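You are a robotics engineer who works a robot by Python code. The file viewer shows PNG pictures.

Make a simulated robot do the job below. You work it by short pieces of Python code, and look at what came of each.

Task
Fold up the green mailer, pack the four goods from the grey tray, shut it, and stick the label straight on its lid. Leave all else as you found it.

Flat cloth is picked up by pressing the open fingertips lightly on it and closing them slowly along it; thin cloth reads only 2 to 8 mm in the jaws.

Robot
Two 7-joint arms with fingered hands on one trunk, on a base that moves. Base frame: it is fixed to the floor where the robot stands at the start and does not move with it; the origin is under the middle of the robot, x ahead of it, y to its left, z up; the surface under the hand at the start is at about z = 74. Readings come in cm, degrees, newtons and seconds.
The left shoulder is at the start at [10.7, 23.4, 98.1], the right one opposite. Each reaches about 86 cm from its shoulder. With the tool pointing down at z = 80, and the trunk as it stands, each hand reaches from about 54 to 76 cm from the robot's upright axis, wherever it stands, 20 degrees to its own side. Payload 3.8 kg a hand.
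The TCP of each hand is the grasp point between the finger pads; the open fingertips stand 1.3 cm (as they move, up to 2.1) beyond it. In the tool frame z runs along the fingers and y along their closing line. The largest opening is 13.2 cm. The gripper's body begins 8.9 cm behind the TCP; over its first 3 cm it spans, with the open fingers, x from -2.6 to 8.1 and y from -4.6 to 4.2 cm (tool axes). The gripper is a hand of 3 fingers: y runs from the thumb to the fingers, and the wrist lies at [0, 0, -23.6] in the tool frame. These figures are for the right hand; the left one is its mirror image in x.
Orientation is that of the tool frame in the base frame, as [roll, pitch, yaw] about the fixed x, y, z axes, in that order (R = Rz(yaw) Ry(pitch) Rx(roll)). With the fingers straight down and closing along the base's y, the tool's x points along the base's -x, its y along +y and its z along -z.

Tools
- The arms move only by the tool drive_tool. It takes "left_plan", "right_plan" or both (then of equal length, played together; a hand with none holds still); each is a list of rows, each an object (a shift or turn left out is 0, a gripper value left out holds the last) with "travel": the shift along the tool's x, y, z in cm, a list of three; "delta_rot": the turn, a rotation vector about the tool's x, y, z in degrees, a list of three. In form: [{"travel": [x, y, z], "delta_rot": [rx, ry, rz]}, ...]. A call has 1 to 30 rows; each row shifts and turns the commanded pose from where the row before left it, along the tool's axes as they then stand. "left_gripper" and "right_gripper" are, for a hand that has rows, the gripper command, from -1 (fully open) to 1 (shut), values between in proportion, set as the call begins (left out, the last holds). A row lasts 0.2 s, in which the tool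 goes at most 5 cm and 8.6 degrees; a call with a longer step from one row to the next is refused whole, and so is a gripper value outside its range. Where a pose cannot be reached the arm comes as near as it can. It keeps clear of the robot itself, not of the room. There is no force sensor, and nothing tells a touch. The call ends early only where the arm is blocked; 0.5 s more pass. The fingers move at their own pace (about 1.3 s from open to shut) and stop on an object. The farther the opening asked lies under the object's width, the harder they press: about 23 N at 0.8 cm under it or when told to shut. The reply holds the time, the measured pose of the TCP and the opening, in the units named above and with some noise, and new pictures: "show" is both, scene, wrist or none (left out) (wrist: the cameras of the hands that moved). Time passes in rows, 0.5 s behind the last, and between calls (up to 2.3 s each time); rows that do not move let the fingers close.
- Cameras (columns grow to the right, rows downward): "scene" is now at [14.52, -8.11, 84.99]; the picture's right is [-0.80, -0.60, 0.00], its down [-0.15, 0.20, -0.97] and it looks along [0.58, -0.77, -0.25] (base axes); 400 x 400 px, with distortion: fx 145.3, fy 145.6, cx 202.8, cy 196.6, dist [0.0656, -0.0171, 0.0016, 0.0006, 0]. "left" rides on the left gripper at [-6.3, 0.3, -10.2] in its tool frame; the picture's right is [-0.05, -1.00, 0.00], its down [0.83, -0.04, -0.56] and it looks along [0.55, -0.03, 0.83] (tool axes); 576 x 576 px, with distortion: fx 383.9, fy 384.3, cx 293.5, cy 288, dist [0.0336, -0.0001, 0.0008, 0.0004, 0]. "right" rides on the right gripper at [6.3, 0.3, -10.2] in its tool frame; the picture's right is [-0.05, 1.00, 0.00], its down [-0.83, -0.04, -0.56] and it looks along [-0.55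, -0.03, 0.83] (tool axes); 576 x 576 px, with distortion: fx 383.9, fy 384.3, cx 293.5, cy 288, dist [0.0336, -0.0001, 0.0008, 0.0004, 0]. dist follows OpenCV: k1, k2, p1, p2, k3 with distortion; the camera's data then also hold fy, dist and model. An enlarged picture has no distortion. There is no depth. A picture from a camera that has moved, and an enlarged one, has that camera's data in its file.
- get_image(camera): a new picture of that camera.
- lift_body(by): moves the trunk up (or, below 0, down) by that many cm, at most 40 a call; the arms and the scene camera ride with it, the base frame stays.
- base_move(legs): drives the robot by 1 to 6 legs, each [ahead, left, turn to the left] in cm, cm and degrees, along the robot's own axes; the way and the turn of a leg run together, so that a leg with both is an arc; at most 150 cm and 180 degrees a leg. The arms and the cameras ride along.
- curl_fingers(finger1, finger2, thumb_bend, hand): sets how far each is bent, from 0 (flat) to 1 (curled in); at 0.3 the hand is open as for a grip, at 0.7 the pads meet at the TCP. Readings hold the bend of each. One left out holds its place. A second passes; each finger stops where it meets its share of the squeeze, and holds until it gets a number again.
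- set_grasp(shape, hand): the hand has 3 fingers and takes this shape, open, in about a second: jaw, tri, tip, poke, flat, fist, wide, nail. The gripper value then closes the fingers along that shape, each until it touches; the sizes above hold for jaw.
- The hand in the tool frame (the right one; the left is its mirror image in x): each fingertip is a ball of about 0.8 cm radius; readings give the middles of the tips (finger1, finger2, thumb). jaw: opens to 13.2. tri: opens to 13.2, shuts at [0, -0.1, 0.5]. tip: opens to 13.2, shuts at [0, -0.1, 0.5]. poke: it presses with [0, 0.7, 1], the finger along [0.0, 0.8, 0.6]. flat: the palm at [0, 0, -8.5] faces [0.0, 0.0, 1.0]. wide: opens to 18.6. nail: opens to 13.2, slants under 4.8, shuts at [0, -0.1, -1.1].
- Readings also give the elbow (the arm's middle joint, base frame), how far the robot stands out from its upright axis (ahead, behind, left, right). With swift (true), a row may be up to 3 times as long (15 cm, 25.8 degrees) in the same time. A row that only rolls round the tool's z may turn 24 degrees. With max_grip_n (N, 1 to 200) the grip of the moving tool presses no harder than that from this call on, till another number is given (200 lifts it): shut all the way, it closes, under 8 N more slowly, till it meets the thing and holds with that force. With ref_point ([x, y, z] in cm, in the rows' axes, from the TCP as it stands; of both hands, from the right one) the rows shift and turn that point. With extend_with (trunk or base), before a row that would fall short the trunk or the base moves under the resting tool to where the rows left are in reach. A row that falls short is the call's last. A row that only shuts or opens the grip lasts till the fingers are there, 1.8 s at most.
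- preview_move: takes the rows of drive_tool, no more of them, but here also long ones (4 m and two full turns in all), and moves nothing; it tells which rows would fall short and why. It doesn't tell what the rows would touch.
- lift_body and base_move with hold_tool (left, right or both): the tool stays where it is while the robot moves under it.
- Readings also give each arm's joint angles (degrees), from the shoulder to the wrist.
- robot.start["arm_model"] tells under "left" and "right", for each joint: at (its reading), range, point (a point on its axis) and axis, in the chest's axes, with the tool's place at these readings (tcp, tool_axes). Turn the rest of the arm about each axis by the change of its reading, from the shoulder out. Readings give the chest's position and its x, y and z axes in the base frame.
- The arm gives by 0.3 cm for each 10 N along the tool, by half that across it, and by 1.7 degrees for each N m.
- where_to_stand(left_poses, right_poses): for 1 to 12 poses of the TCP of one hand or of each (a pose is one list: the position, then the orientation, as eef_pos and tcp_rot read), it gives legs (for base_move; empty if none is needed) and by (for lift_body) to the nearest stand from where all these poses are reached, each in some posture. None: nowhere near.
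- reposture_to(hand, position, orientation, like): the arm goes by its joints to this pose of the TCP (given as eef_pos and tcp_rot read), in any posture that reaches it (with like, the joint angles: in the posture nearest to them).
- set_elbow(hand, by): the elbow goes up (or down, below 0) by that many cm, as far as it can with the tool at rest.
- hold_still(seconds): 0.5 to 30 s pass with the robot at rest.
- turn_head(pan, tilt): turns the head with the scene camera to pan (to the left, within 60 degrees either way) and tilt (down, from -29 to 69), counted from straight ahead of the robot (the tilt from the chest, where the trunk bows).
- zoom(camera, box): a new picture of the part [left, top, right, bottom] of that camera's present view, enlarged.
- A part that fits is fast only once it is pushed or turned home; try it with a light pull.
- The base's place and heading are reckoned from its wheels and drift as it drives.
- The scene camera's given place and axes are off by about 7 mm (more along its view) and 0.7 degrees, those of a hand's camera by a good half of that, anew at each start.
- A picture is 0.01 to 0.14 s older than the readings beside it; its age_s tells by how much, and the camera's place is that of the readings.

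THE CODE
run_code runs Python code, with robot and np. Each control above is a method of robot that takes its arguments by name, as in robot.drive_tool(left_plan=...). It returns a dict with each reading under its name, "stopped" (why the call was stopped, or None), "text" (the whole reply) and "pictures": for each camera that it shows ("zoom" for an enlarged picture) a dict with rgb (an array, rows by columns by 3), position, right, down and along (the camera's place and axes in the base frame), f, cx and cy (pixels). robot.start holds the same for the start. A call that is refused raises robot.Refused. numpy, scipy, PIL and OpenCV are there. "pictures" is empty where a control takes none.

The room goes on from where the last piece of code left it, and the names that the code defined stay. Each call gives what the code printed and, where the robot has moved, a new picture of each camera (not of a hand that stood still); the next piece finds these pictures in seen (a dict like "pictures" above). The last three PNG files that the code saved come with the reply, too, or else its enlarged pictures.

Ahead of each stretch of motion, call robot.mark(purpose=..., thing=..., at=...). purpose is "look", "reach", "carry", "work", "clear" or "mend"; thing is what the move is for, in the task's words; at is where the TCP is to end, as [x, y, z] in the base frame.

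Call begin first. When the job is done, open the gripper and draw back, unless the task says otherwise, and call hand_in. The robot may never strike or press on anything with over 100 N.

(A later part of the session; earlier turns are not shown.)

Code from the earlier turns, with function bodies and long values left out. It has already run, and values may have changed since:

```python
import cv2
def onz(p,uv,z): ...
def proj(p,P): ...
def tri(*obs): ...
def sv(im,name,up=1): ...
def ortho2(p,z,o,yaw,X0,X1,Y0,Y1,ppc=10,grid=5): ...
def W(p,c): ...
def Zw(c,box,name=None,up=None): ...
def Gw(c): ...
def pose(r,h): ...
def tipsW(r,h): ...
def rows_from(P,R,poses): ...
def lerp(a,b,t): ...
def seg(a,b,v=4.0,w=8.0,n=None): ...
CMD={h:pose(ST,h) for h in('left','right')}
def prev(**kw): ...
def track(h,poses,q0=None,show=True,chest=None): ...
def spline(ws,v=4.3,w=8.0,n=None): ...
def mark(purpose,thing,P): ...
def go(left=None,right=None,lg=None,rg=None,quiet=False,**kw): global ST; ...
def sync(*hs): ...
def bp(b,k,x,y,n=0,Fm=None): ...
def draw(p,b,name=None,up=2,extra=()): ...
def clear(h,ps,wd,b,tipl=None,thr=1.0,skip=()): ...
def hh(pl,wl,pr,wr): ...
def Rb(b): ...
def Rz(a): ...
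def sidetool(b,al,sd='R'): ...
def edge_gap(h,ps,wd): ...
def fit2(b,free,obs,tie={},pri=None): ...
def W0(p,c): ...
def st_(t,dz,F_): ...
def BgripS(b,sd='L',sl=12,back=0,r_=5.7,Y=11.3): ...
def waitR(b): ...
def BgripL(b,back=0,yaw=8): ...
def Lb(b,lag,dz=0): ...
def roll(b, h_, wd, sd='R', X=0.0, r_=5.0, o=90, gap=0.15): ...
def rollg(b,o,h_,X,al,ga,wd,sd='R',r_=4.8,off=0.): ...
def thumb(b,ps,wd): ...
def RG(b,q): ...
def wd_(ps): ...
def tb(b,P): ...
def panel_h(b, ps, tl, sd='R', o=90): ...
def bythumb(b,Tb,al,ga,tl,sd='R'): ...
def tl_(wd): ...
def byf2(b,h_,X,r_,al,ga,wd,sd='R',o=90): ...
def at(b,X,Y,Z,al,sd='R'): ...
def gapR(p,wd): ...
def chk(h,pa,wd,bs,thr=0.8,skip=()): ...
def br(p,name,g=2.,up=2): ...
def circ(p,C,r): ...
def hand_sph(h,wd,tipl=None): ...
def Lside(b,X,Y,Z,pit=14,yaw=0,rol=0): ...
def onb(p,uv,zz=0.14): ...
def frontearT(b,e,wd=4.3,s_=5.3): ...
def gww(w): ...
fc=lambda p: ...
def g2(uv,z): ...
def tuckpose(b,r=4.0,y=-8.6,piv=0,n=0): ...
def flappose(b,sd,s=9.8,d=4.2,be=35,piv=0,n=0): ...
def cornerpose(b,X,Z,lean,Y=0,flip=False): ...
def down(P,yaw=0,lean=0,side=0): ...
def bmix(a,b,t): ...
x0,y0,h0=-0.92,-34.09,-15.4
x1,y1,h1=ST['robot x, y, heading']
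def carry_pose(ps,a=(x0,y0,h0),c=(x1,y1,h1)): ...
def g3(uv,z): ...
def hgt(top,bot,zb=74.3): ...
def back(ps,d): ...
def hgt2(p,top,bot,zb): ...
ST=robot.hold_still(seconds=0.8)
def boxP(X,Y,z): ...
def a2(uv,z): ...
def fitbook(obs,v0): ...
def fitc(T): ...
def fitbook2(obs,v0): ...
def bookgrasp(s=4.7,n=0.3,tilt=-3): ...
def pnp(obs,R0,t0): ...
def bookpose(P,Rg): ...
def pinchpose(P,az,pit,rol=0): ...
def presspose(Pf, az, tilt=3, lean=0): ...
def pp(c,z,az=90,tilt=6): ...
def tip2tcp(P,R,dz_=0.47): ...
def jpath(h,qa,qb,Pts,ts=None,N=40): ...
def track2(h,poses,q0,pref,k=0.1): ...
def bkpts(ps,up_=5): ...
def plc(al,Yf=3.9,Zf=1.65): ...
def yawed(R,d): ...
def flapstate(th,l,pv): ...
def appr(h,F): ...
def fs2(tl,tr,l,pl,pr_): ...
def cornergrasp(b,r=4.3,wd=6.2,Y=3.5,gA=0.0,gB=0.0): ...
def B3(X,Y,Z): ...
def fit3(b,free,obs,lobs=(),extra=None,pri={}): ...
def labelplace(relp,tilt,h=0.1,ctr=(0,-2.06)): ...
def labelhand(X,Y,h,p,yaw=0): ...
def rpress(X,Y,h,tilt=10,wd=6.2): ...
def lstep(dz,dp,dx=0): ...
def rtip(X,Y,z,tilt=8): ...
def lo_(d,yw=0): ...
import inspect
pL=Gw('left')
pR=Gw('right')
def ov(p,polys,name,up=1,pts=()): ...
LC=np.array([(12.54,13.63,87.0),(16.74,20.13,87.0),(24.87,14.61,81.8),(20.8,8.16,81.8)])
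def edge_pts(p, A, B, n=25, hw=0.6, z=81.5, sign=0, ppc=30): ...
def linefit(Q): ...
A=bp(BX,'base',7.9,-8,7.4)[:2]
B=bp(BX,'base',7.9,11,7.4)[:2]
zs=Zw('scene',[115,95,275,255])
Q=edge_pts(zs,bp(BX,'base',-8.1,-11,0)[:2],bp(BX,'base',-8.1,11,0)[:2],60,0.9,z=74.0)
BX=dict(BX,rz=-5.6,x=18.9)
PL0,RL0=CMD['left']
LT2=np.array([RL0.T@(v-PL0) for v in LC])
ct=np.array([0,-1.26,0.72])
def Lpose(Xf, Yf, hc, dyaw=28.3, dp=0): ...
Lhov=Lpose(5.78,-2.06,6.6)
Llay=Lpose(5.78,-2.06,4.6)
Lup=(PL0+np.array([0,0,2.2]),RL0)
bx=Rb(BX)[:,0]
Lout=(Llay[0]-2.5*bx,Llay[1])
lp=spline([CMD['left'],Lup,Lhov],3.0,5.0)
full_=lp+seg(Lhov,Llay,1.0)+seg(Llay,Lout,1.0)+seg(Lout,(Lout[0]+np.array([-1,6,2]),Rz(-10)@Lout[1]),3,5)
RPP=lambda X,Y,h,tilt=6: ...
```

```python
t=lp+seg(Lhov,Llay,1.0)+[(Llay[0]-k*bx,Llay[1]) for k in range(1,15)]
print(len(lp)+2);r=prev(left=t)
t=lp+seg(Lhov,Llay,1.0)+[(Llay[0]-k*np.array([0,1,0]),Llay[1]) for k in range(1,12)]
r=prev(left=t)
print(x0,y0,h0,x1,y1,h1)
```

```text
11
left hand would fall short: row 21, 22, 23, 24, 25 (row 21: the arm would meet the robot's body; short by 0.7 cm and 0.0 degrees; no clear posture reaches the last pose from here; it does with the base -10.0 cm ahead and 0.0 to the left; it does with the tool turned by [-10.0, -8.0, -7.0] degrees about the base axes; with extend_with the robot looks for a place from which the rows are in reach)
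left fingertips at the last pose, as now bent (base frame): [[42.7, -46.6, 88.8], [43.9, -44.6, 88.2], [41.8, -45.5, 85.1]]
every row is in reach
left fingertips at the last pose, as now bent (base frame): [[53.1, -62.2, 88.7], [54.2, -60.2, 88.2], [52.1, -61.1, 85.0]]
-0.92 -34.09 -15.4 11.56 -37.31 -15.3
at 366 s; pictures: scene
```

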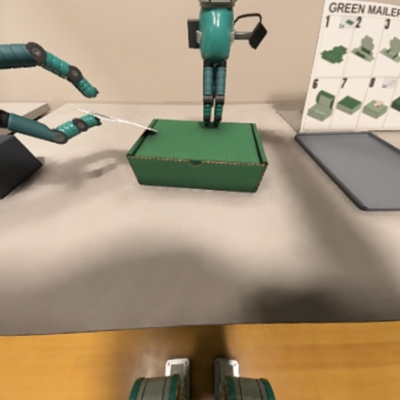

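```python
YT=-1.0
Rh=RPP(4.6,YT,6.3)
mark('mend','label: lift it off the box edge for a second try',Lup[0])
go(left=seg(CMD['left'],Lup,n=4),right=spline([CMD['right'],(CMD['right'][0]+np.array([0.3,0,2.0]),CMD['right'][1]),Rh],n=4),rg=-1)
z1=Zw('scene',[60,75,180,160],'z1.png')
```

```text
left tcp [15.33 16.63 90.04] err [ 0.22 -0.15 -0.38] aerr [0. 0. 0.] w 2.08 q [ 31  88 -42 129 132   3 -50]
right tcp [30.89 -3.24 88.87] err [ 0.22 -0.26 -0.28] aerr [-0.  -0.3  0.1] w 13.15 q [ 112   28  -90   60   97  -76 -120]
t 367.6 stopped None chest [-28.34  -1.2  113.83]
at 368 s; pictures: scene, right, left, z1.png
```

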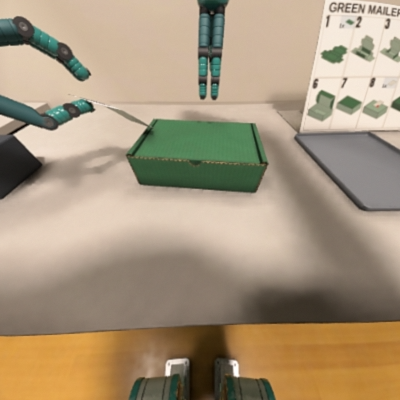

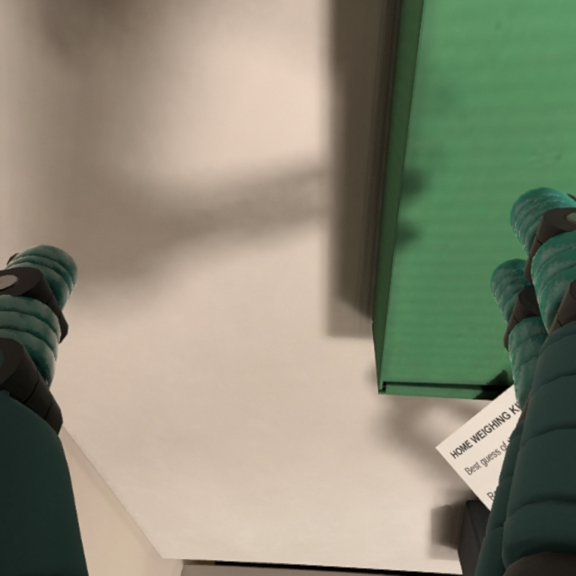

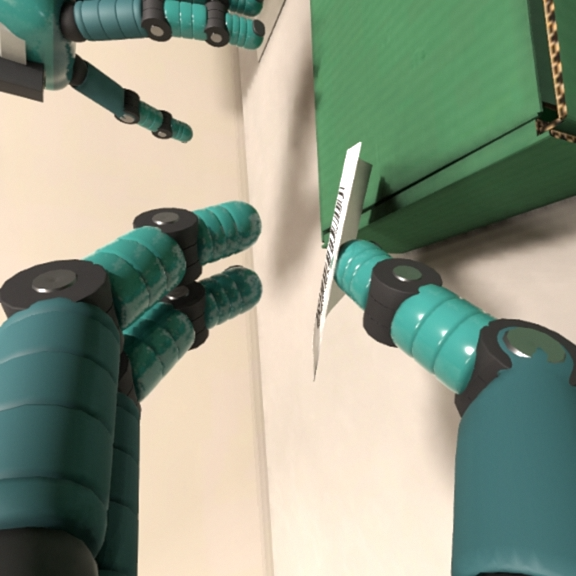

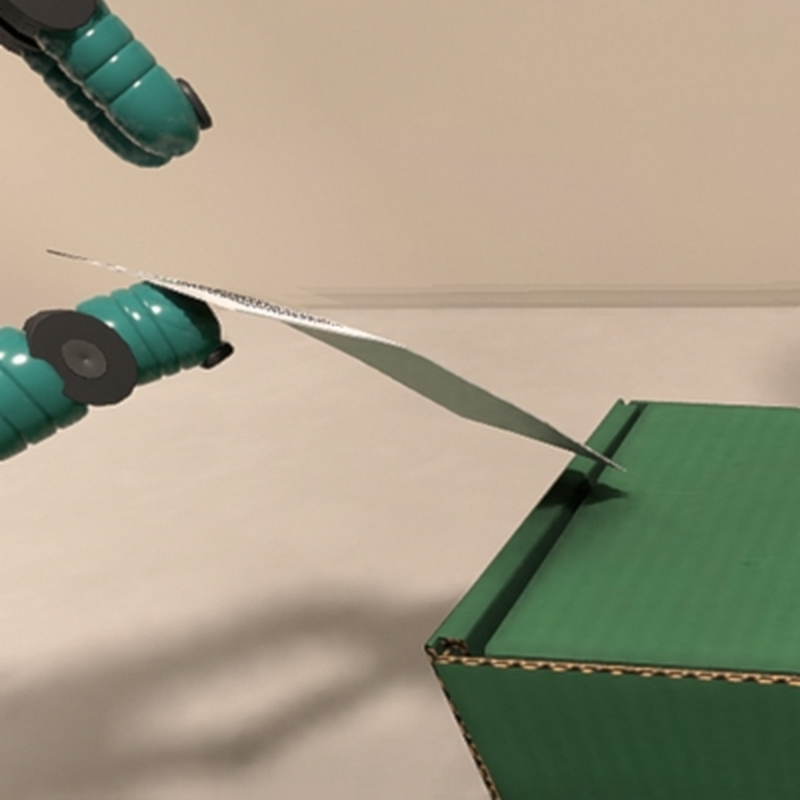

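```python
pLa=W(seen['left'],'left');pRa=W(seen['right'],'right')
z2=Zw('left',[290,120,410,330],'z2.png');z3=Zw('right',[410,360,560,520],'z3.png')
print(z2['rgb'].shape,z3['rgb'].shape)
print(tri((z1,(626/2,470/2)),(pLa,(370,165))))
print(tri((z1,(463/2,418/2)),(pRa,(436,449))))
```

```text
(576, 576, 3) (576, 576, 3)
(array([20.39,  8.76, 82.33]), array([0.14, 0.14]))
(array([24.19, 14.97, 82.55]), array([0.08, 0.08]))
at 368 s; pictures: z2.png, z3.png
```

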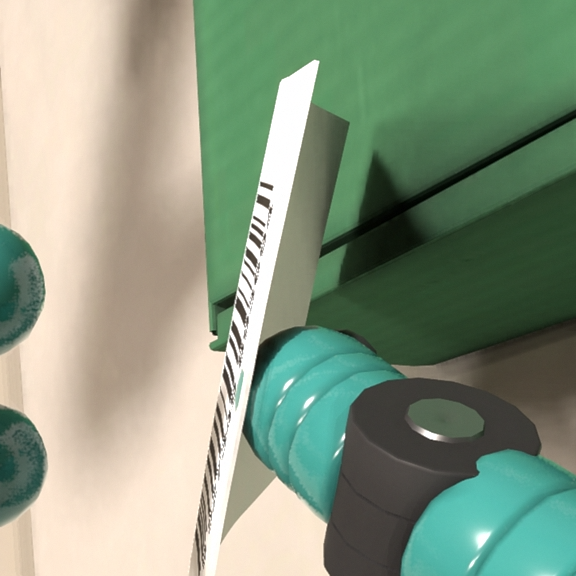

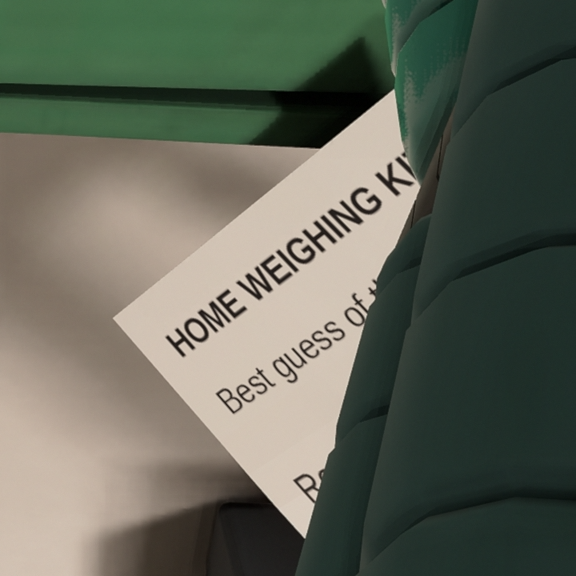

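```python
Lhov=Lpose(5.78+1.25,YT,7.7)
mid=lerp(CMD['left'],Lhov,0.35);mid=(mid[0]+np.array([0.8,0,0.6]),mid[1])
lp=spline([CMD['left'],mid,Lhov],2.2,4.0)
r=prev(left=lp);assert not any('short' in k for k in r)
print(min(hh(p,2.1,CMD['right'],13.2) for p in lp), clear('left',Lhov,2.1,BX,thr=2))
mark('carry','label: over the lid, in line with the box',Lhov[0])
go(left=lp+[Lhov])
pRa=Gw('right');sv(pRa['rgb'],'r.png',1.5)
z1=Zw('scene',[120,60,280,220],'z1.png')
```

```text
left hand would fall short: row 8, 9 (row 8: joint 5 at its end (1 is at the shoulder); short by 1.8 cm and 3.0 degrees; another posture of the arm reaches the last pose; with extend_with the robot looks for a place from which the rows are in reach)
left fingertips at the last pose, as now bent (base frame): [[57.4, -51.0, 91.9], [58.6, -49.0, 91.3], [56.4, -49.9, 88.1]]
Traceback (most recent call last):
  File "code291", line 4, in <module>
    r=prev(left=lp);assert not any('short' in k for k in r)
                           ^^^^^^^^^^^^^^^^^^^^^^^^^^^^^^^^
AssertionError
at 368 s; pictures: scene
```

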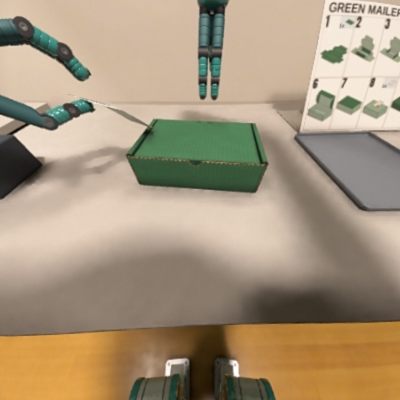

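```python
def pv(h,pl):
    r=robot.preview_move(**{h+'_plan':rows_from(*CMD[h],pl)});t=r['text'].split('\n')[0];return t[:170]
print(robot.start['arm_model']['left']['joints'] if 'joints' in robot.start['arm_model']['left'] else robot.start['arm_model']['left'])
for fx,hc,dp,yt in[(1.25,7.7,0,-1),(0.5,7.2,0,-1),(0,7.2,0,-1),(0.8,6.7,-5,-1),(0.5,6.2,-8,-1),(1.25,7.7,5,-1),(1.25,7.4,0,-2.06),(0,7.2,0,-2.06)]:
    H_=Lpose(5.78+fx,yt,hc,dp=dp)
    for mode in('lin','latezrot','slow'):
        if mode=='lin': pl=seg(CMD['left'],H_,2.2,4)
        elif mode=='slow': pl=seg(CMD['left'],H_,n=22)
        else:
            m=(lerp(CMD['left'],H_,0.75)[0],lerp(CMD['left'],H_,0.3)[1]);pl=spline([CMD['left'],m,H_],2.2,4)
        print(fx,hc,dp,yt,mode,pv('left',pl))
```

```text
{'at': [118.46, 31.05, -54.87, 93.53, -91.86, 109.87, -2.61], 'range': [[-66.0, 170.0], [-23.0, 147.0], [-147.0, 147.0], [2.0, 144.0], [-164.0, 164.0], [-115.0, 115.0], [-172.0, 172.0]], 'point': [[2.0, 17.39, 0.0], [3.79, 23.4, 2.88], [12.05, 24.29, 7.84], [31.01, 23.6, 20.41], [32.04, 14.76, 24.9], [28.92, -4.26, 31.08], [31.99, -4.26, 26.52]], 'axis': [[0.0, -0.9553, -0.2955], [-0.4766, -0.2598, 0.8399], [-0.8535, -0.0921, -0.5128], [0.5109, -0.3407, -0.7892], [0.1543, 0.9395, -0.3057], [0.8286, 0.0454, 0.558], [-0.5586, -0.0001, 0.8295]], 'slides': [False, False, False, False, False, False, False], 'tcp': [42.12, -4.25, 11.48], 'tool_axes': [[-0.8295, 0.0, -0.5586], [0.0, 1.0, 0.0001], [0.5586, 0.0001, -0.8295]]}
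1.25 7.7 0 -1 lin left hand would fall short: row 8, 9 (row 8: joint 5 at its end (1 is at the shoulder); short by 1.5 cm and 2.0 degrees; another posture of the arm reaches the last pose;
1.25 7.7 0 -1 latezrot left hand would fall short: row 11, 12 (row 11: joint 5 at its end (1 is at the shoulder); short by 0.9 cm and 4.0 degrees; another posture of the arm reaches the last po
1.25 7.7 0 -1 slow left hand would fall short: row 18, 19, 20, 21, 22 (row 18: joint 5 at its end (1 is at the shoulder); short by 0.4 cm and 1.0 degrees; another posture of the arm reaches
0.5 7.2 0 -1 lin left hand would fall short: row 8 (row 8: joint 5 at its end (1 is at the shoulder); short by 0.9 cm and 1.0 degrees; another posture of the arm reaches the last pose; wi
0.5 7.2 0 -1 latezrot left hand would fall short: row 10 (row 10: joint 5 at its end (1 is at the shoulder); short by 0.4 cm and 1.0 degrees; another posture of the arm reaches the last pose; 
0.5 7.2 0 -1 slow left hand would fall short: row 19, 20 (row 19: joint 5 at its end (1 is at the shoulder); short by 0.6 cm and 1.0 degrees; another posture of the arm reaches the last po
0 7.2 0 -1 lin every row is in reach
0 7.2 0 -1 latezrot left hand would fall short: row 11 (row 11: joint 5 at its end (1 is at the shoulder); short by 0.6 cm and 3.0 degrees; another posture of the arm reaches the last pose; 
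0 7.2 0 -1 slow left hand would fall short: row 19 (row 19: joint 5 at its end (1 is at the shoulder); short by 0.3 cm and 0.0 degrees; another posture of the arm reaches the last pose; 
0.8 6.7 -5 -1 lin every row is in reach
0.8 6.7 -5 -1 latezrot every row is in reach
0.8 6.7 -5 -1 slow every row is in reach
0.5 6.2 -8 -1 lin every row is in reach
0.5 6.2 -8 -1 latezrot every row is in reach
0.5 6.2 -8 -1 slow every row is in reach
1.25 7.7 5 -1 lin left hand would fall short: row 7, 8, 9 (row 7: joint 5 at its end (1 is at the shoulder); short by 1.1 cm and 2.0 degrees; another posture of the arm reaches the last po
1.25 7.7 5 -1 latezrot left hand would fall short: row 9, 10, 11, 12 (row 9: joint 5 at its end (1 is at the shoulder); short by 0.4 cm and 1.0 degrees; another posture of the arm reaches the l
1.25 7.7 5 -1 slow left hand would fall short: row 16, 17, 18, 19, 20, 21, 22 (row 16: joint 5 at its end (1 is at the shoulder); short by 0.3 cm and 0.0 degrees; another posture of the arm
1.25 7.4 0 -2.06 lin left hand would fall short: row 8, 9 (row 8: joint 5 at its end (1 is at the shoulder); short by 1.8 cm and 3.0 degrees; another posture of the arm reaches the last pose;
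1.25 7.4 0 -2.06 latezrot left hand would fall short: row 10, 11, 12 (row 10: joint 5 at its end (1 is at the shoulder); short by 0.7 cm and 2.0 degrees; another posture of the arm reaches the las
1.25 7.4 0 -2.06 slow left hand would fall short: row 19, 20 (row 19: joint 5 at its end (1 is at the shoulder); short by 1.1 cm and 2.0 degrees; another posture of the arm reaches the last po
0 7.2 0 -2.06 lin left hand would fall short: row 8 (row 8: joint 5 at its end (1 is at the shoulder); short by 1.0 cm and 2.0 degrees; another posture of the arm reaches the last pose; wi
0 7.2 0 -2.06 latezrot left hand would fall short: row 10, 11, 12 (row 10: joint 5 at its end (1 is at the shoulder); short by 0.4 cm and 1.0 degrees; another posture of the arm reaches the las
0 7.2 0 -2.06 slow left hand would fall short: row 19 (row 19: joint 5 at its end (1 is at the shoulder); short by 1.0 cm and 1.0 degrees; another posture of the arm reaches the last pose;
at 368 s; pictures: scene
```

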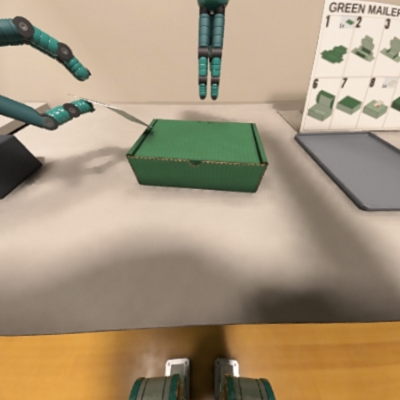

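```python
Lhov=Lpose(5.78+1.0,YT,7.0,dp=-6)
mid=lerp(CMD['left'],Lhov,0.25);mid=(mid[0]+np.array([0,0,0.5]),mid[1])
lp=spline([CMD['left'],mid,Lhov],2.2,4.0)
t=pv('left',lp+seg(Lhov,Lpose(5.78,YT,4.2,dp=-2),1.0));print(t);assert t.startswith('every')
print(Lhov[0],min(hh(p,2.1,CMD['right'],13.2) for p in lp), clear('left',Lhov,2.1,BX,thr=2),clear('left',Lpose(5.78,YT,4.2,dp=-2),2.1,BX,thr=2))
mark('carry','label: over the lid, in line with the box',Lhov[0])
go(left=lp+[Lhov])
pRa=Gw('right');sv(pRa['rgb'],'r.png',1.5)
z1=Zw('scene',[120,60,280,220],'z1.png')
```

```text
every row is in reach
[15.58 -1.33 89.83] (5.0, 'f1dist', 'f2mid') {'head': (-0.1, 'wrist')} {'F': (1.8, 'thprox-'), 'lid': (1.9, 'thmid-'), 'head': (-0.2, 'wrist')}
left tcp [15.67 -1.45 89.24] err [ 0.09 -0.12 -0.59] aerr [ 0.1 -0.3 -0.2] w 2.02 q [ 60  41 -76 132 153  80 -87]
t 370.0 stopped None chest [-28.36  -1.17 113.87]
at 370 s; pictures: scene, left, r.png, z1.png
```

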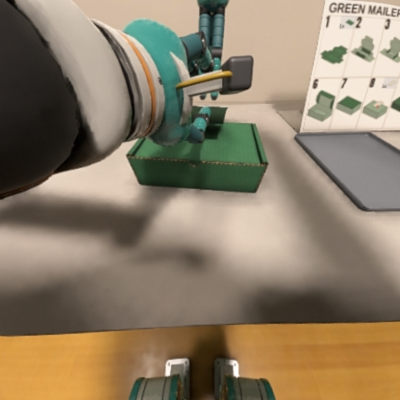

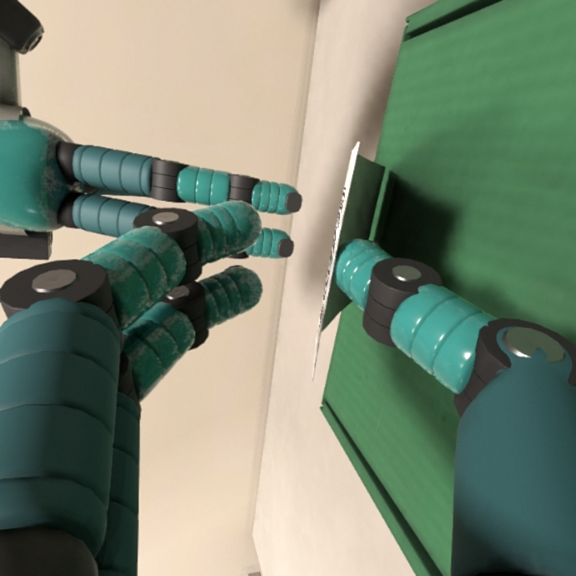

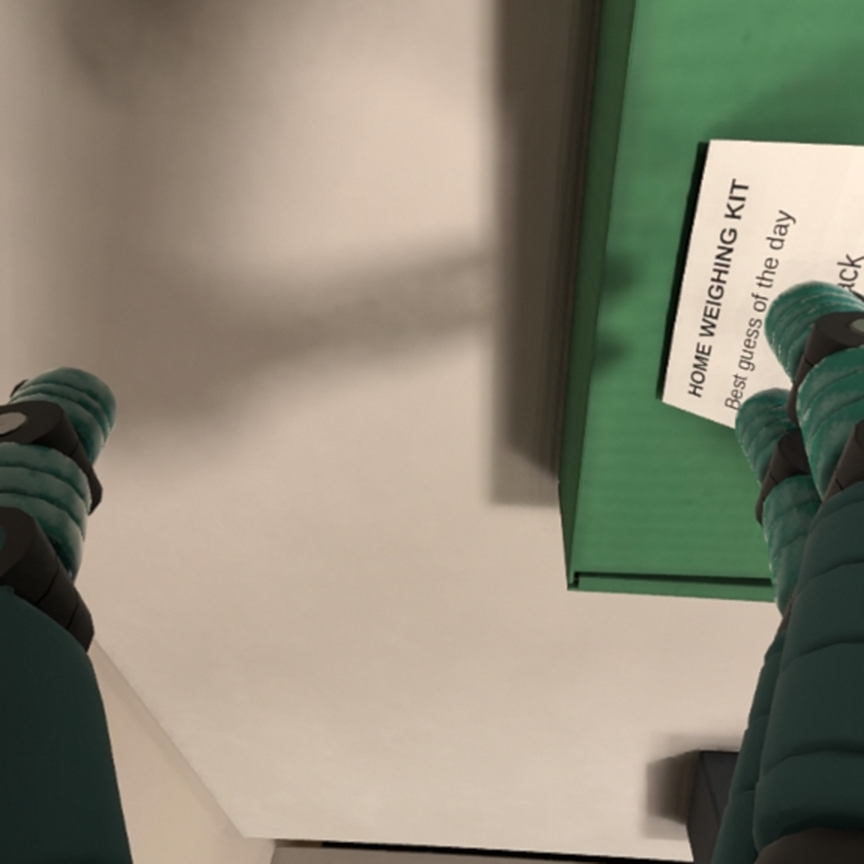

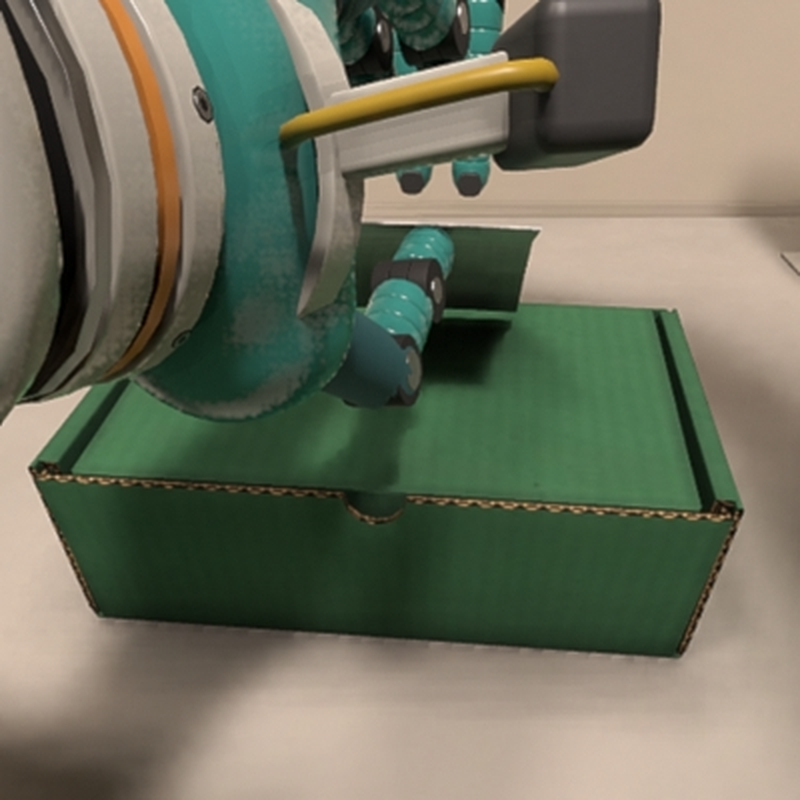

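```python
zr=Zw('right',[360,70,576,300],'zr.png');zl=Zw('left',[290,125,420,345],'zl.png')
pLa=Gw('left')
def toB(P): return Rb(BX).T@(np.array(P)-bp(BX,'base',0,0,0))
fr_,r_=tri((pRa,(709/1.5,140/1.5)),(z1,(517/2,311/2)),(pLa,(384,167)));print('fr',fr_,r_,toB(fr_))
for z in(81.9,82.1,82.3):
    a=onz(pRa,(709/1.5,140/1.5),z)[0];b_=onz(pRa,(663/1.5,402/1.5),z)[0];d=b_-a
    print(z,toB(a),toB(b_),np.linalg.norm(d),np.degrees(np.arctan2(d[1],d[0]))-90)
Q=edge_pts(pRa,bp(BX,'base',7.9,-8,7.4)[:2],bp(BX,'base',7.9,11,7.4)[:2],40,0.35);print('R back edge',linefit(Q))
draw(z1,BX,'a.png',2)
```

```text
fr [24.01 -6.14 81.96] [0.02 0.17 0.18] [ 5.6  -4.79  7.81]
81.9 [ 5.61 -4.79  7.75] [5.39 2.86 7.75] 7.6531666347473974 -3.9438056373492287
82.1 [ 5.67 -4.82  7.95] [5.45 2.74 7.95] 7.562450315384496 -3.943805637349257
82.3 [ 5.72 -4.85  8.15] [5.51 2.62 8.15] 7.47173399602159 -3.943805637349257
R back edge (array([26.69, -0.64]), np.float64(84.19059109615323), np.float64(0.07416846656475579), 33)
at 370 s; pictures: zr.png, zl.png, a.png
```

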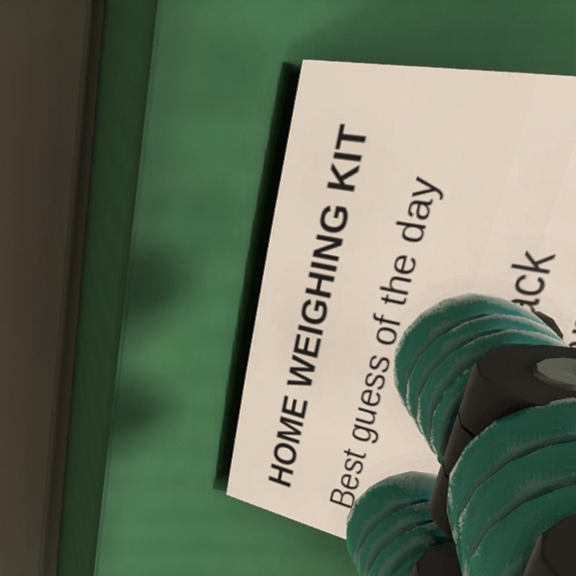

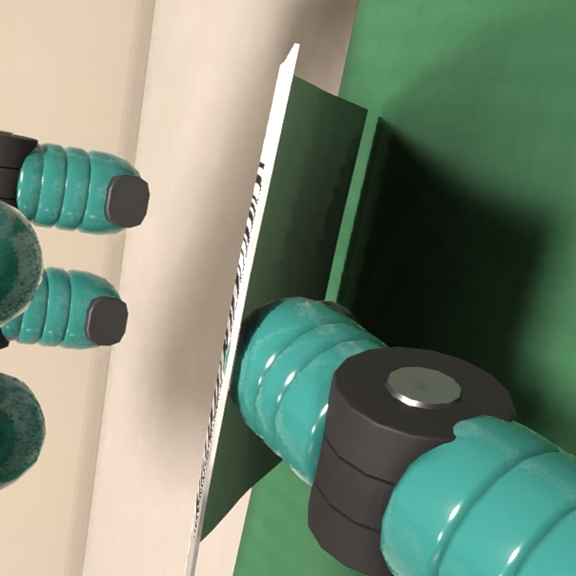

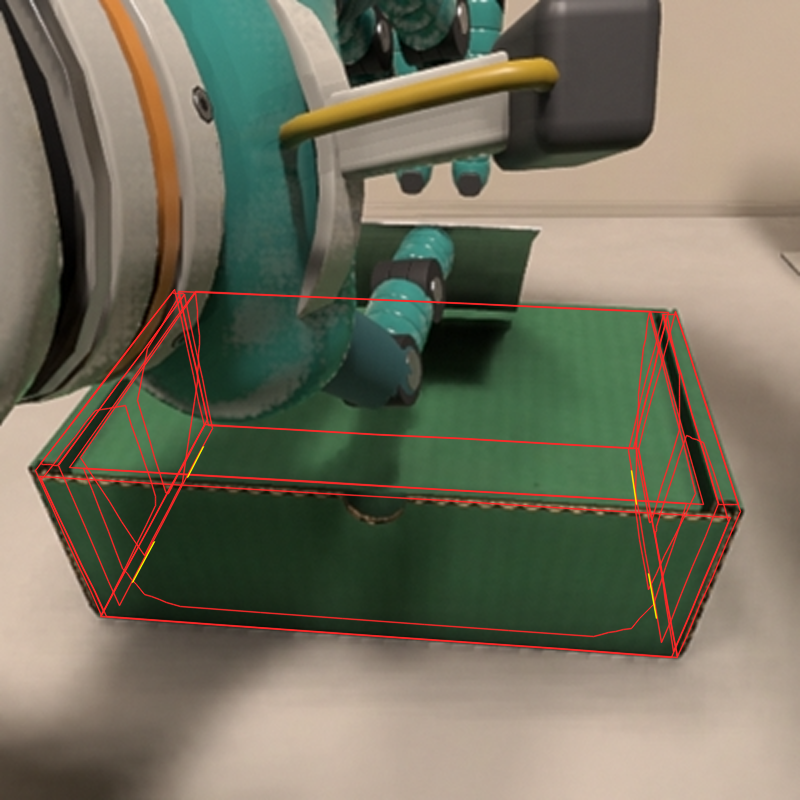

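```python
Pm,Rm=pose(ST,'left');print('contact now',toB(Pm+Rm@ct))
def Lc_(Xc,Yc,hc,dyaw,dp):
    R=Lpose(0,0,0,dyaw,dp)[1];T=bp(BX,'base',Xc,Yc,7.3+hc);return (T-R@ct,R)
cb=toB(Pm+Rm@ct);errL=Pm-CMD['left'][0]
Llay=Lc_(-3.95,cb[1]+0.25+0.1,4.1,28.3-1.7,-2)
print(CMD['left'][0],Llay[0],clear('left',Llay,2.1,BX,thr=2))
R1=RPP(3.4,YT,2.8)
lp=seg(CMD['left'],Llay,n=5);rp=seg(CMD['right'],R1,n=5)
t=pv('left',lp);print(t,hh(Llay,2.1,R1,13.2));assert t.startswith('every')
mark('carry','label: lay its far end on the lid',Llay[0])
go(left=lp+[Llay],right=rp+[R1])
pRa=Gw('right');sv(pRa['rgb'],'r.png',1.5)
z1=Zw('scene',[150,80,260,190],'z1.png')
Pm,Rm=pose(ST,'left');print('contact now',toB(Pm+Rm@ct),[toB(t) for t in tipsW(ST,'right')])
```

```text
contact now [-2.85 -1.28 13.71]
[15.58 -1.33 89.83] [14.72 -1.   86.94] {'F': (1.8, 'thmid-'), 'lid': (1.9, 'thmid-'), 'head': (0.4, 'wrist')}
every row is in reach (4.7, 'f1dist', 'f2mid')
left tcp [14.92 -1.17 86.49] err [ 0.19 -0.18 -0.45] aerr [-0.1 -0.1 -0.2] w 1.98 q [ 58  43 -77 132 156  76 -85]
right tcp [29.77 -3.11 85.49] err [ 0.29 -0.25 -0.16] aerr [-0.  -0.4  0.3] w 13.15 q [ 110   28  -93   63   96  -72 -117]
t 371.7 stopped None chest [-28.32  -1.2  113.8 ]
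contact now [-3.74 -1.09 10.95] [array([ 3.73, -2.39,  9.9 ]), array([ 3.79, -0.06,  9.94]), array([18.56, -1.15, 11.76])]
at 372 s; pictures: scene, right, left, r.png, z1.png
```

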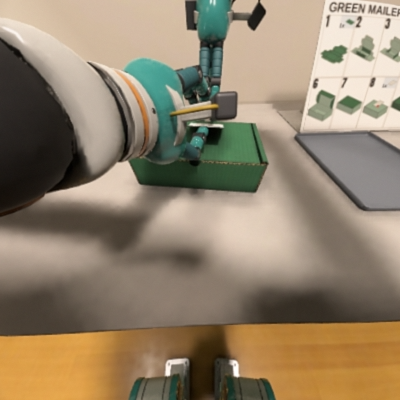

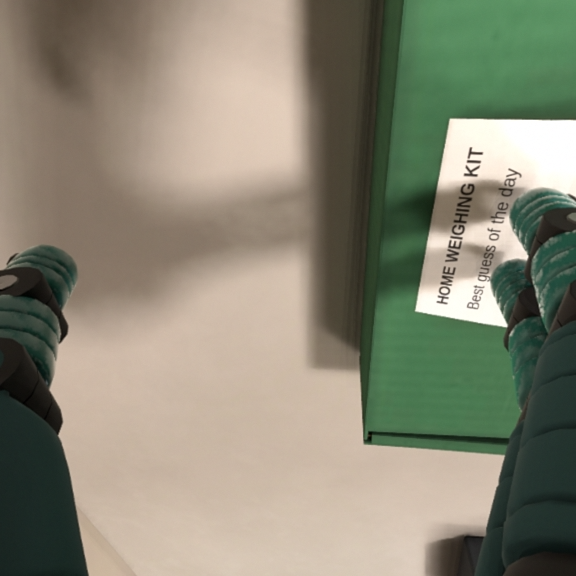

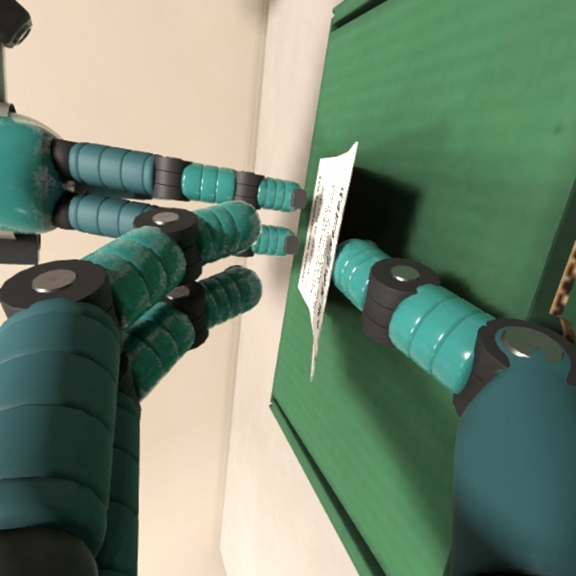

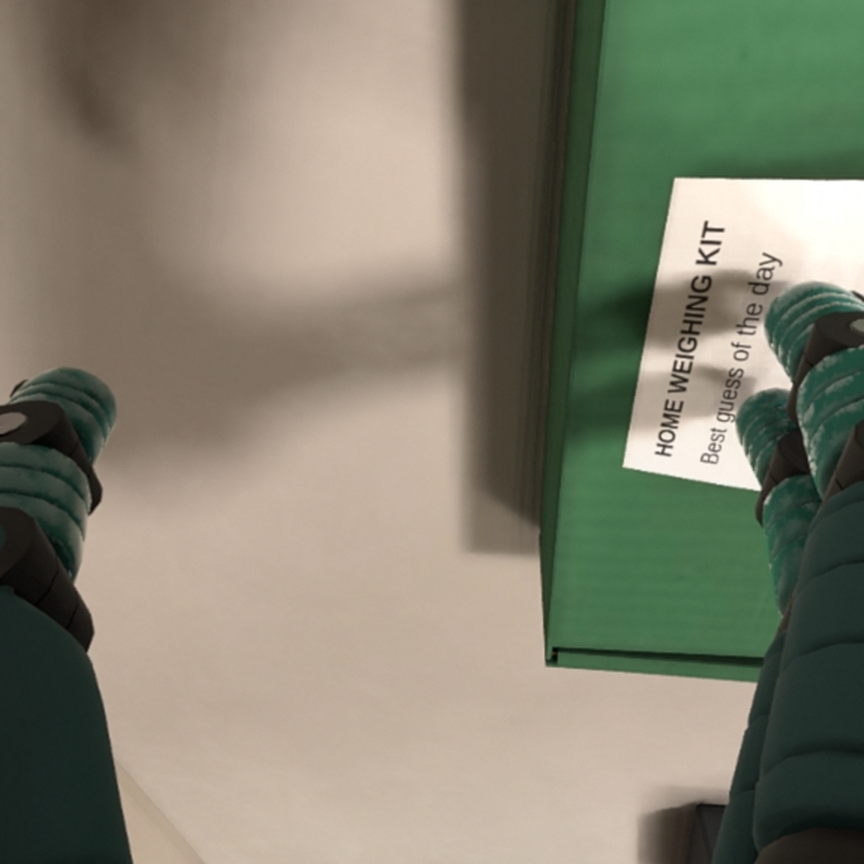

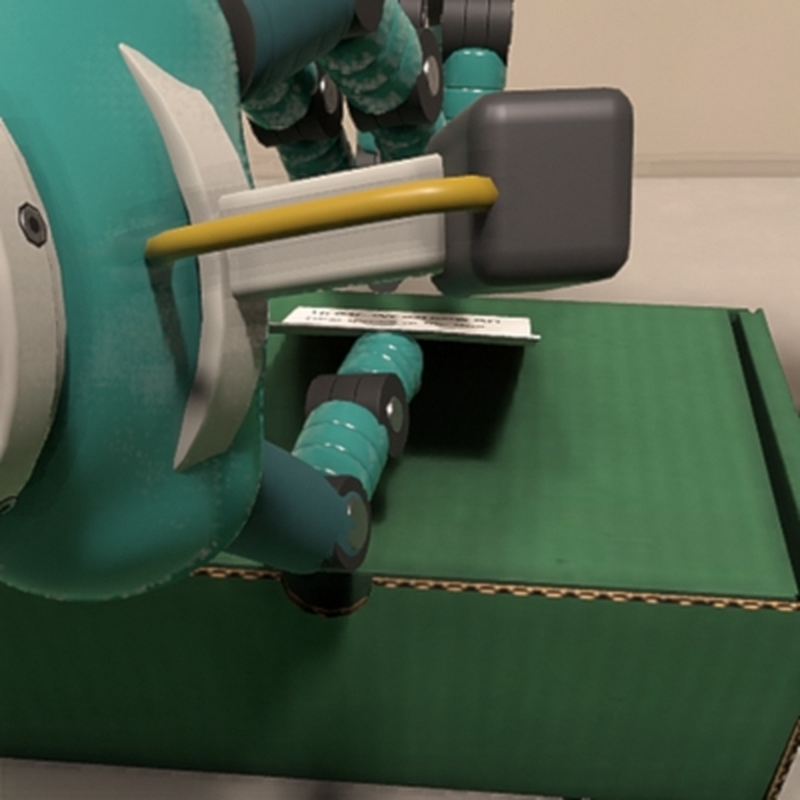

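```python
zr=Zw('right',[360,100,576,340],'zr.png')
a=onz(pRa,(675/1.5,178/1.5),81.58)[0];b_=onz(pRa,(623/1.5,467/1.5),81.58)[0];d=b_-a
print(toB(a),toB(b_),np.linalg.norm(d),np.degrees(np.arctan2(d[1],d[0]))-90)
Q=edge_pts(zr,(a+0.05*d)[:2],(a+0.95*d)[:2],40,0.3,z=81.58);print('label far edge',linefit(Q))
Q=edge_pts(pRa,bp(BX,'base',7.9,-8,7.4)[:2],bp(BX,'base',7.9,11,7.4)[:2],40,0.3,z=81.55);print('R back edge',linefit(Q))
print(toB(onz(pRa,(547/1.5,666/1.5),81.6)[0]))
sv(ortho2(pRa,81.55,(BX['x'],BX['y']),BX['rz'],0,10,-13,13,30,5),'o.png')
```

```text
[ 5.98 -4.65  7.43] [6.01 3.05 7.43] 7.702316122678685 -5.802577079755977
label far edge (array([24.81, -2.21]), np.float64(83.84664798866426), np.float64(0.009746183929722728), 40)
R back edge (array([26.8 , -0.13]), np.float64(83.9761503592567), np.float64(0.08330939908135888), 30)
[ 7.6  12.66  7.45]
at 372 s; pictures: zr.png, o.png
```

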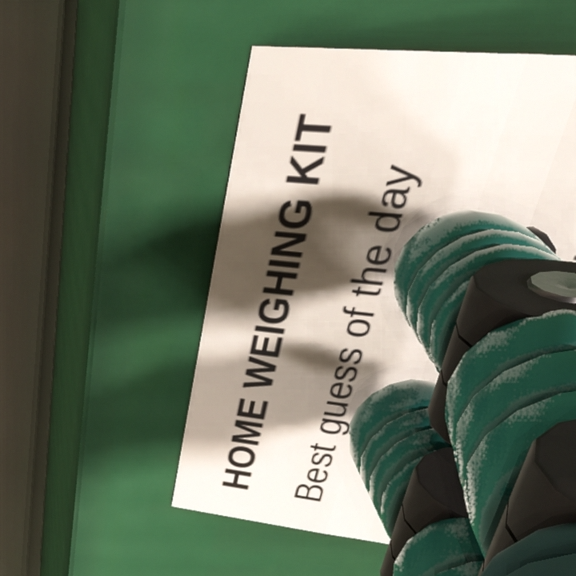

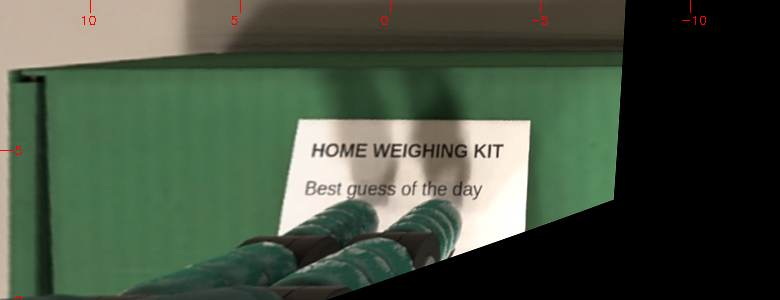

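```python
R2=RPP(3.1,-0.65,1.5);R3=RPP(3.1,-0.65,0.3)
mark('work','label: press its far part onto the lid',R3[0])
go(right=seg(CMD['right'],R2,n=2)+seg(R2,R3,n=3)+[R3])
pRa=Gw('right');sv(ortho2(pRa,81.55,(BX['x'],BX['y']),BX['rz'],0,10,-13,13,30,5),'o.png')
zl=Zw('left',[240,110,440,390],'zl.png')
Pm,Rm=pose(ST,'left');print('contact now',toB(Pm+Rm@ct),[toB(t) for t in tipsW(ST,'right')],ST['right_fingertips'])
```

```text
right tcp [29.44 -2.74 83.36] err [ 0.23 -0.26  0.21] aerr [0.4 0.8 0.4] w 13.1 q [ 108   27  -93   61   96  -71 -118]
t 373.3 stopped None chest [-28.36  -1.22 113.81]
contact now [-3.91 -1.04 10.88] [array([ 3.43, -2.14,  8.07]), array([3.4 , 0.27, 7.97]), array([18.21, -0.8 ,  9.47])] [[1.21, 7.33, 0.47], [-1.2, 7.35, 0.58], [-0.03, -7.52, 0.42]]
at 373 s; pictures: scene, right, o.png, zl.png
```

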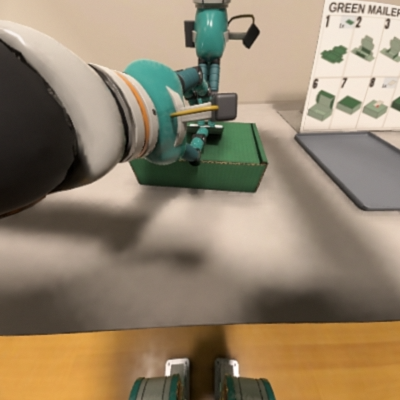

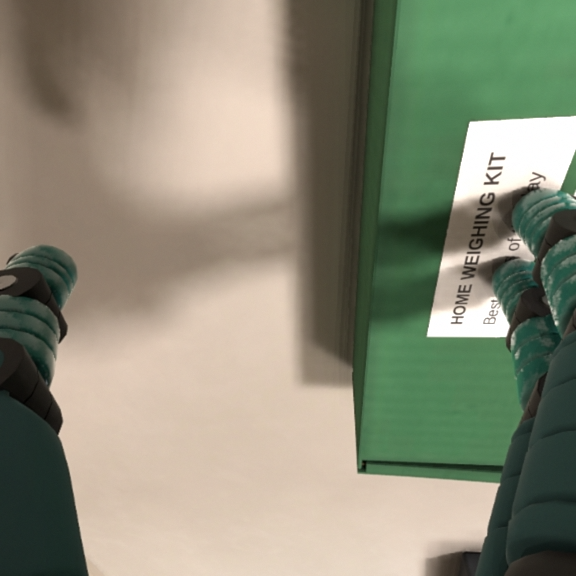

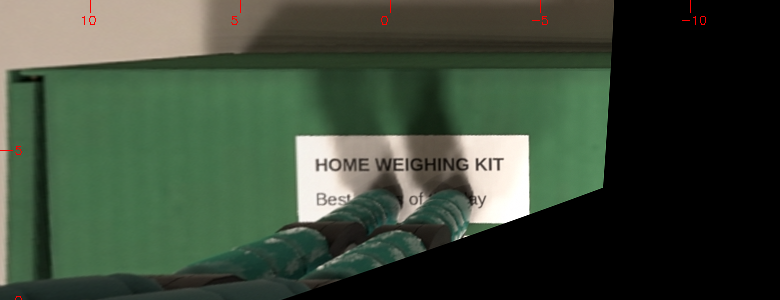

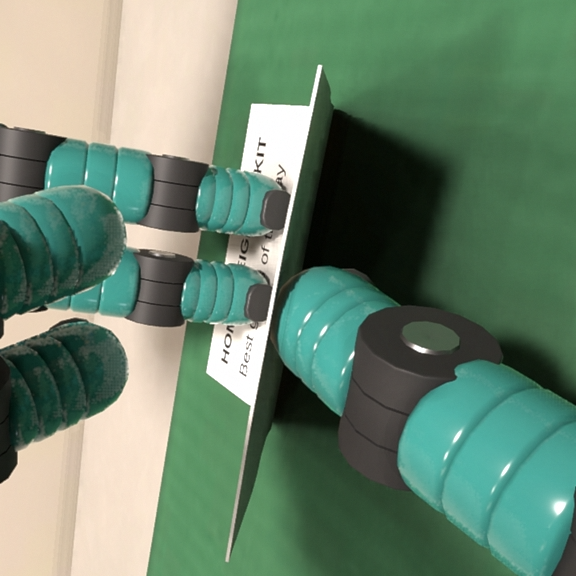

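```python
R4=RPP(3.1,-0.65,0.05)
Cc=CMD['left'][0]+CMD['left'][1]@ct
def Lsl(d,yaw,up=0.5):
    R=Rz(yaw)@Llay[1];return (Cc-d*bx+np.array([0,0,up*d])-R@ct,R)
L5=Lsl(1.8,-4.5)
lp=[CMD['left']]*2+seg(CMD['left'],L5,n=6)
t=pv('left',lp);print(t,clear('left',L5,2.1,BX,thr=2));assert t.startswith('every')
mark('clear','label: slide the thumb out from under it',L5[0])
go(left=lp,right=[R4]*len(lp))
pRa=Gw('right');sv(ortho2(pRa,81.55,(BX['x'],BX['y']),BX['rz'],0,10,-13,13,30,5),'o.png')
zl=Zw('left',[240,110,440,390],'zl.png')
z1=Zw('scene',[150,80,260,190],'z1.png')
Pm,Rm=pose(ST,'left');print('contact now',toB(Pm+Rm@ct),[toB(t) for t in tipsW(ST,'right')])
```

```text
every row is in reach {'head': (1.3, 'wrist')}
left tcp [13.3  -0.94 87.18] err [ 0.34 -0.13 -0.66] aerr [ 0.3 -0.5  0.2] w 2.07 q [ 59  46 -78 135 156  74 -86]
right tcp [29.09 -2.62 83.11] err [-0.12 -0.14  0.21] aerr [0.3 1.5 0.3] w 13.2 q [ 107   26  -93   61   96  -72 -119]
t 375.4 stopped None chest [-28.37  -1.2  113.8 ]
contact now [-5.39 -1.02 11.63] [array([ 2.68, -2.08,  7.94]), array([2.76, 0.32, 8.  ]), array([17.85, -0.72,  9.13])]
at 375 s; pictures: scene, right, left, o.png, zl.png, z1.png
```

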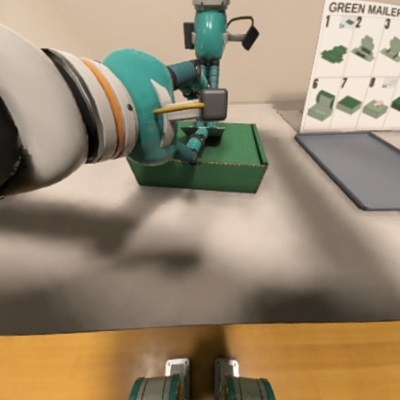

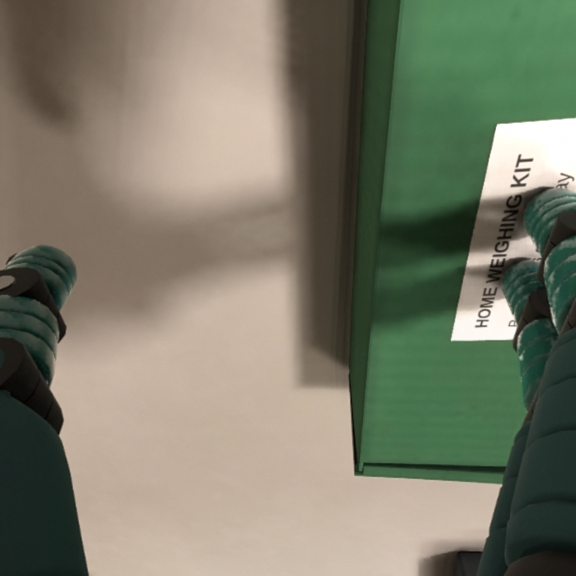

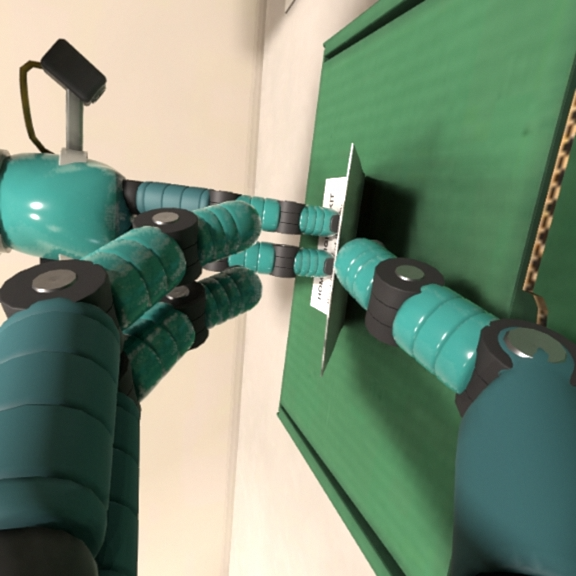

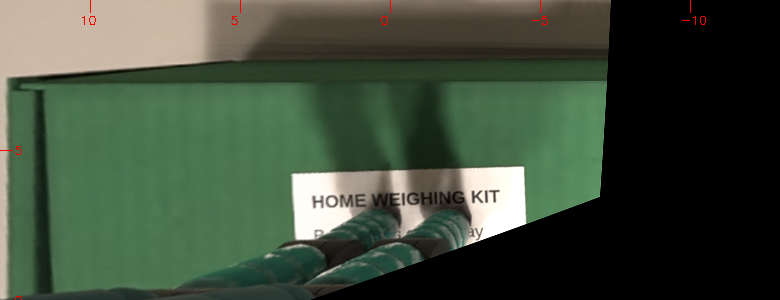

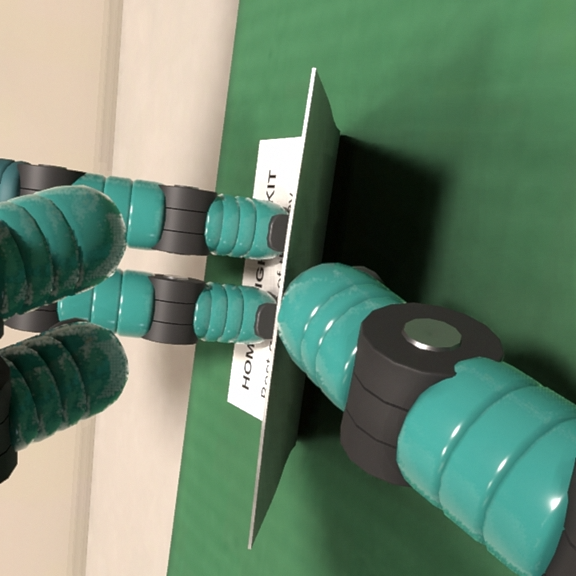

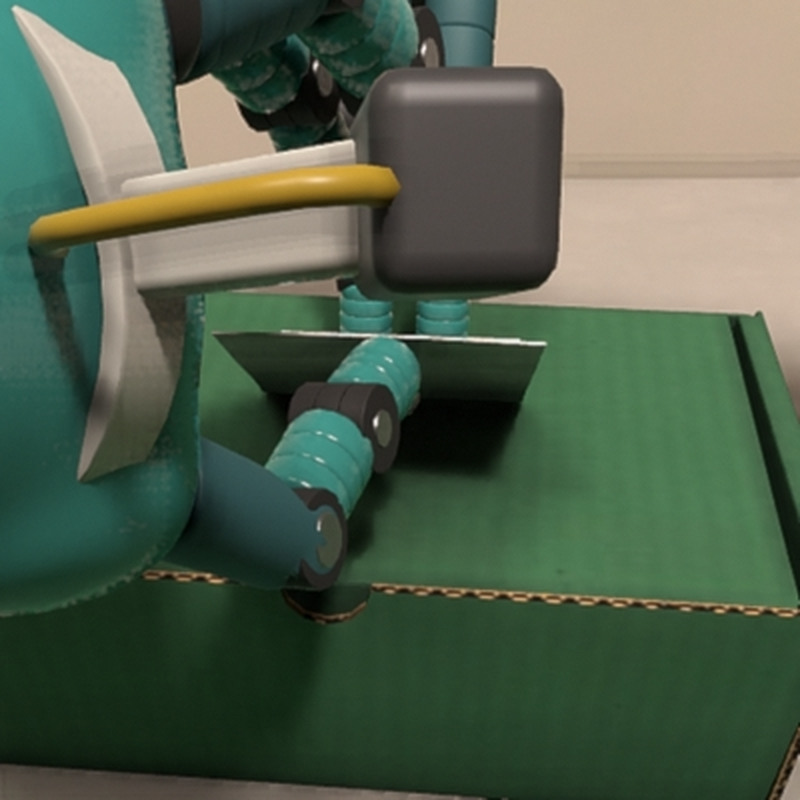

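```python
za=Zw('left',[300,215,396,311],'a.png',1.5)
zb=Zw('scene',[185,112,220,147],'b.png')
zc=Zw('right',[440,110,576,350],'c.png',1.5)
print(ST['text'])
```

```text
time_s: 375.4
left_eef_pos: [53.76, -48.29, 87.18]
left_tcp_rot: [108.6, 11.4, 50.8]
left_width: 2.07
left_shape: wide
left_bend: [0.63, 0.64, 0.64]
left_fingertips: [[-1.18, 1.94, 0.56], [1.22, 1.79, 0.5], [-0.01, -2.16, 0.49]]
left_joint angles: [58.6, 46.0, -78.1, 135.3, 155.8, 73.5, -86.1]
left_elbow: [48.13, -5.0, 95.17]
right_eef_pos: [68.59, -53.96, 83.11]
right_tcp_rot: [-175.5, 0.2, -110.1]
right_width: 13.2
right_shape: jaw
right_bend: [0.27, 0.27, 0.3]
right_fingertips: [[1.24, 7.7, 0.41], [-1.16, 7.6, 0.37], [-0.03, -7.52, 0.42]]
right_joint angles: [107.4, 26.5, -92.7, 60.9, 96.3, -71.5, -118.6]
right_elbow: [42.85, -69.63, 114.65]
left joints allow a turn about the tool's z of: [130.0, -310.0]
right joints allow a turn about the tool's z of: [290.0, -50.0]
trunk travel left (down, up): [-43.4, 4.8]
robot x, y, heading: [11.6, -37.32, -15.3]
stands out: [67.9, 28.0, 47.2, 31.1]
chest position: [13.41, -37.87, 113.8]
chest axes: [[0.9156, -0.2479, -0.3165], [0.2614, 0.9652, 0.0001], [0.3055, -0.0828, 0.9486]]
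head pan, tilt: [0.0, 48.0]
at 375 s; pictures: a.png, b.png, c.png
```

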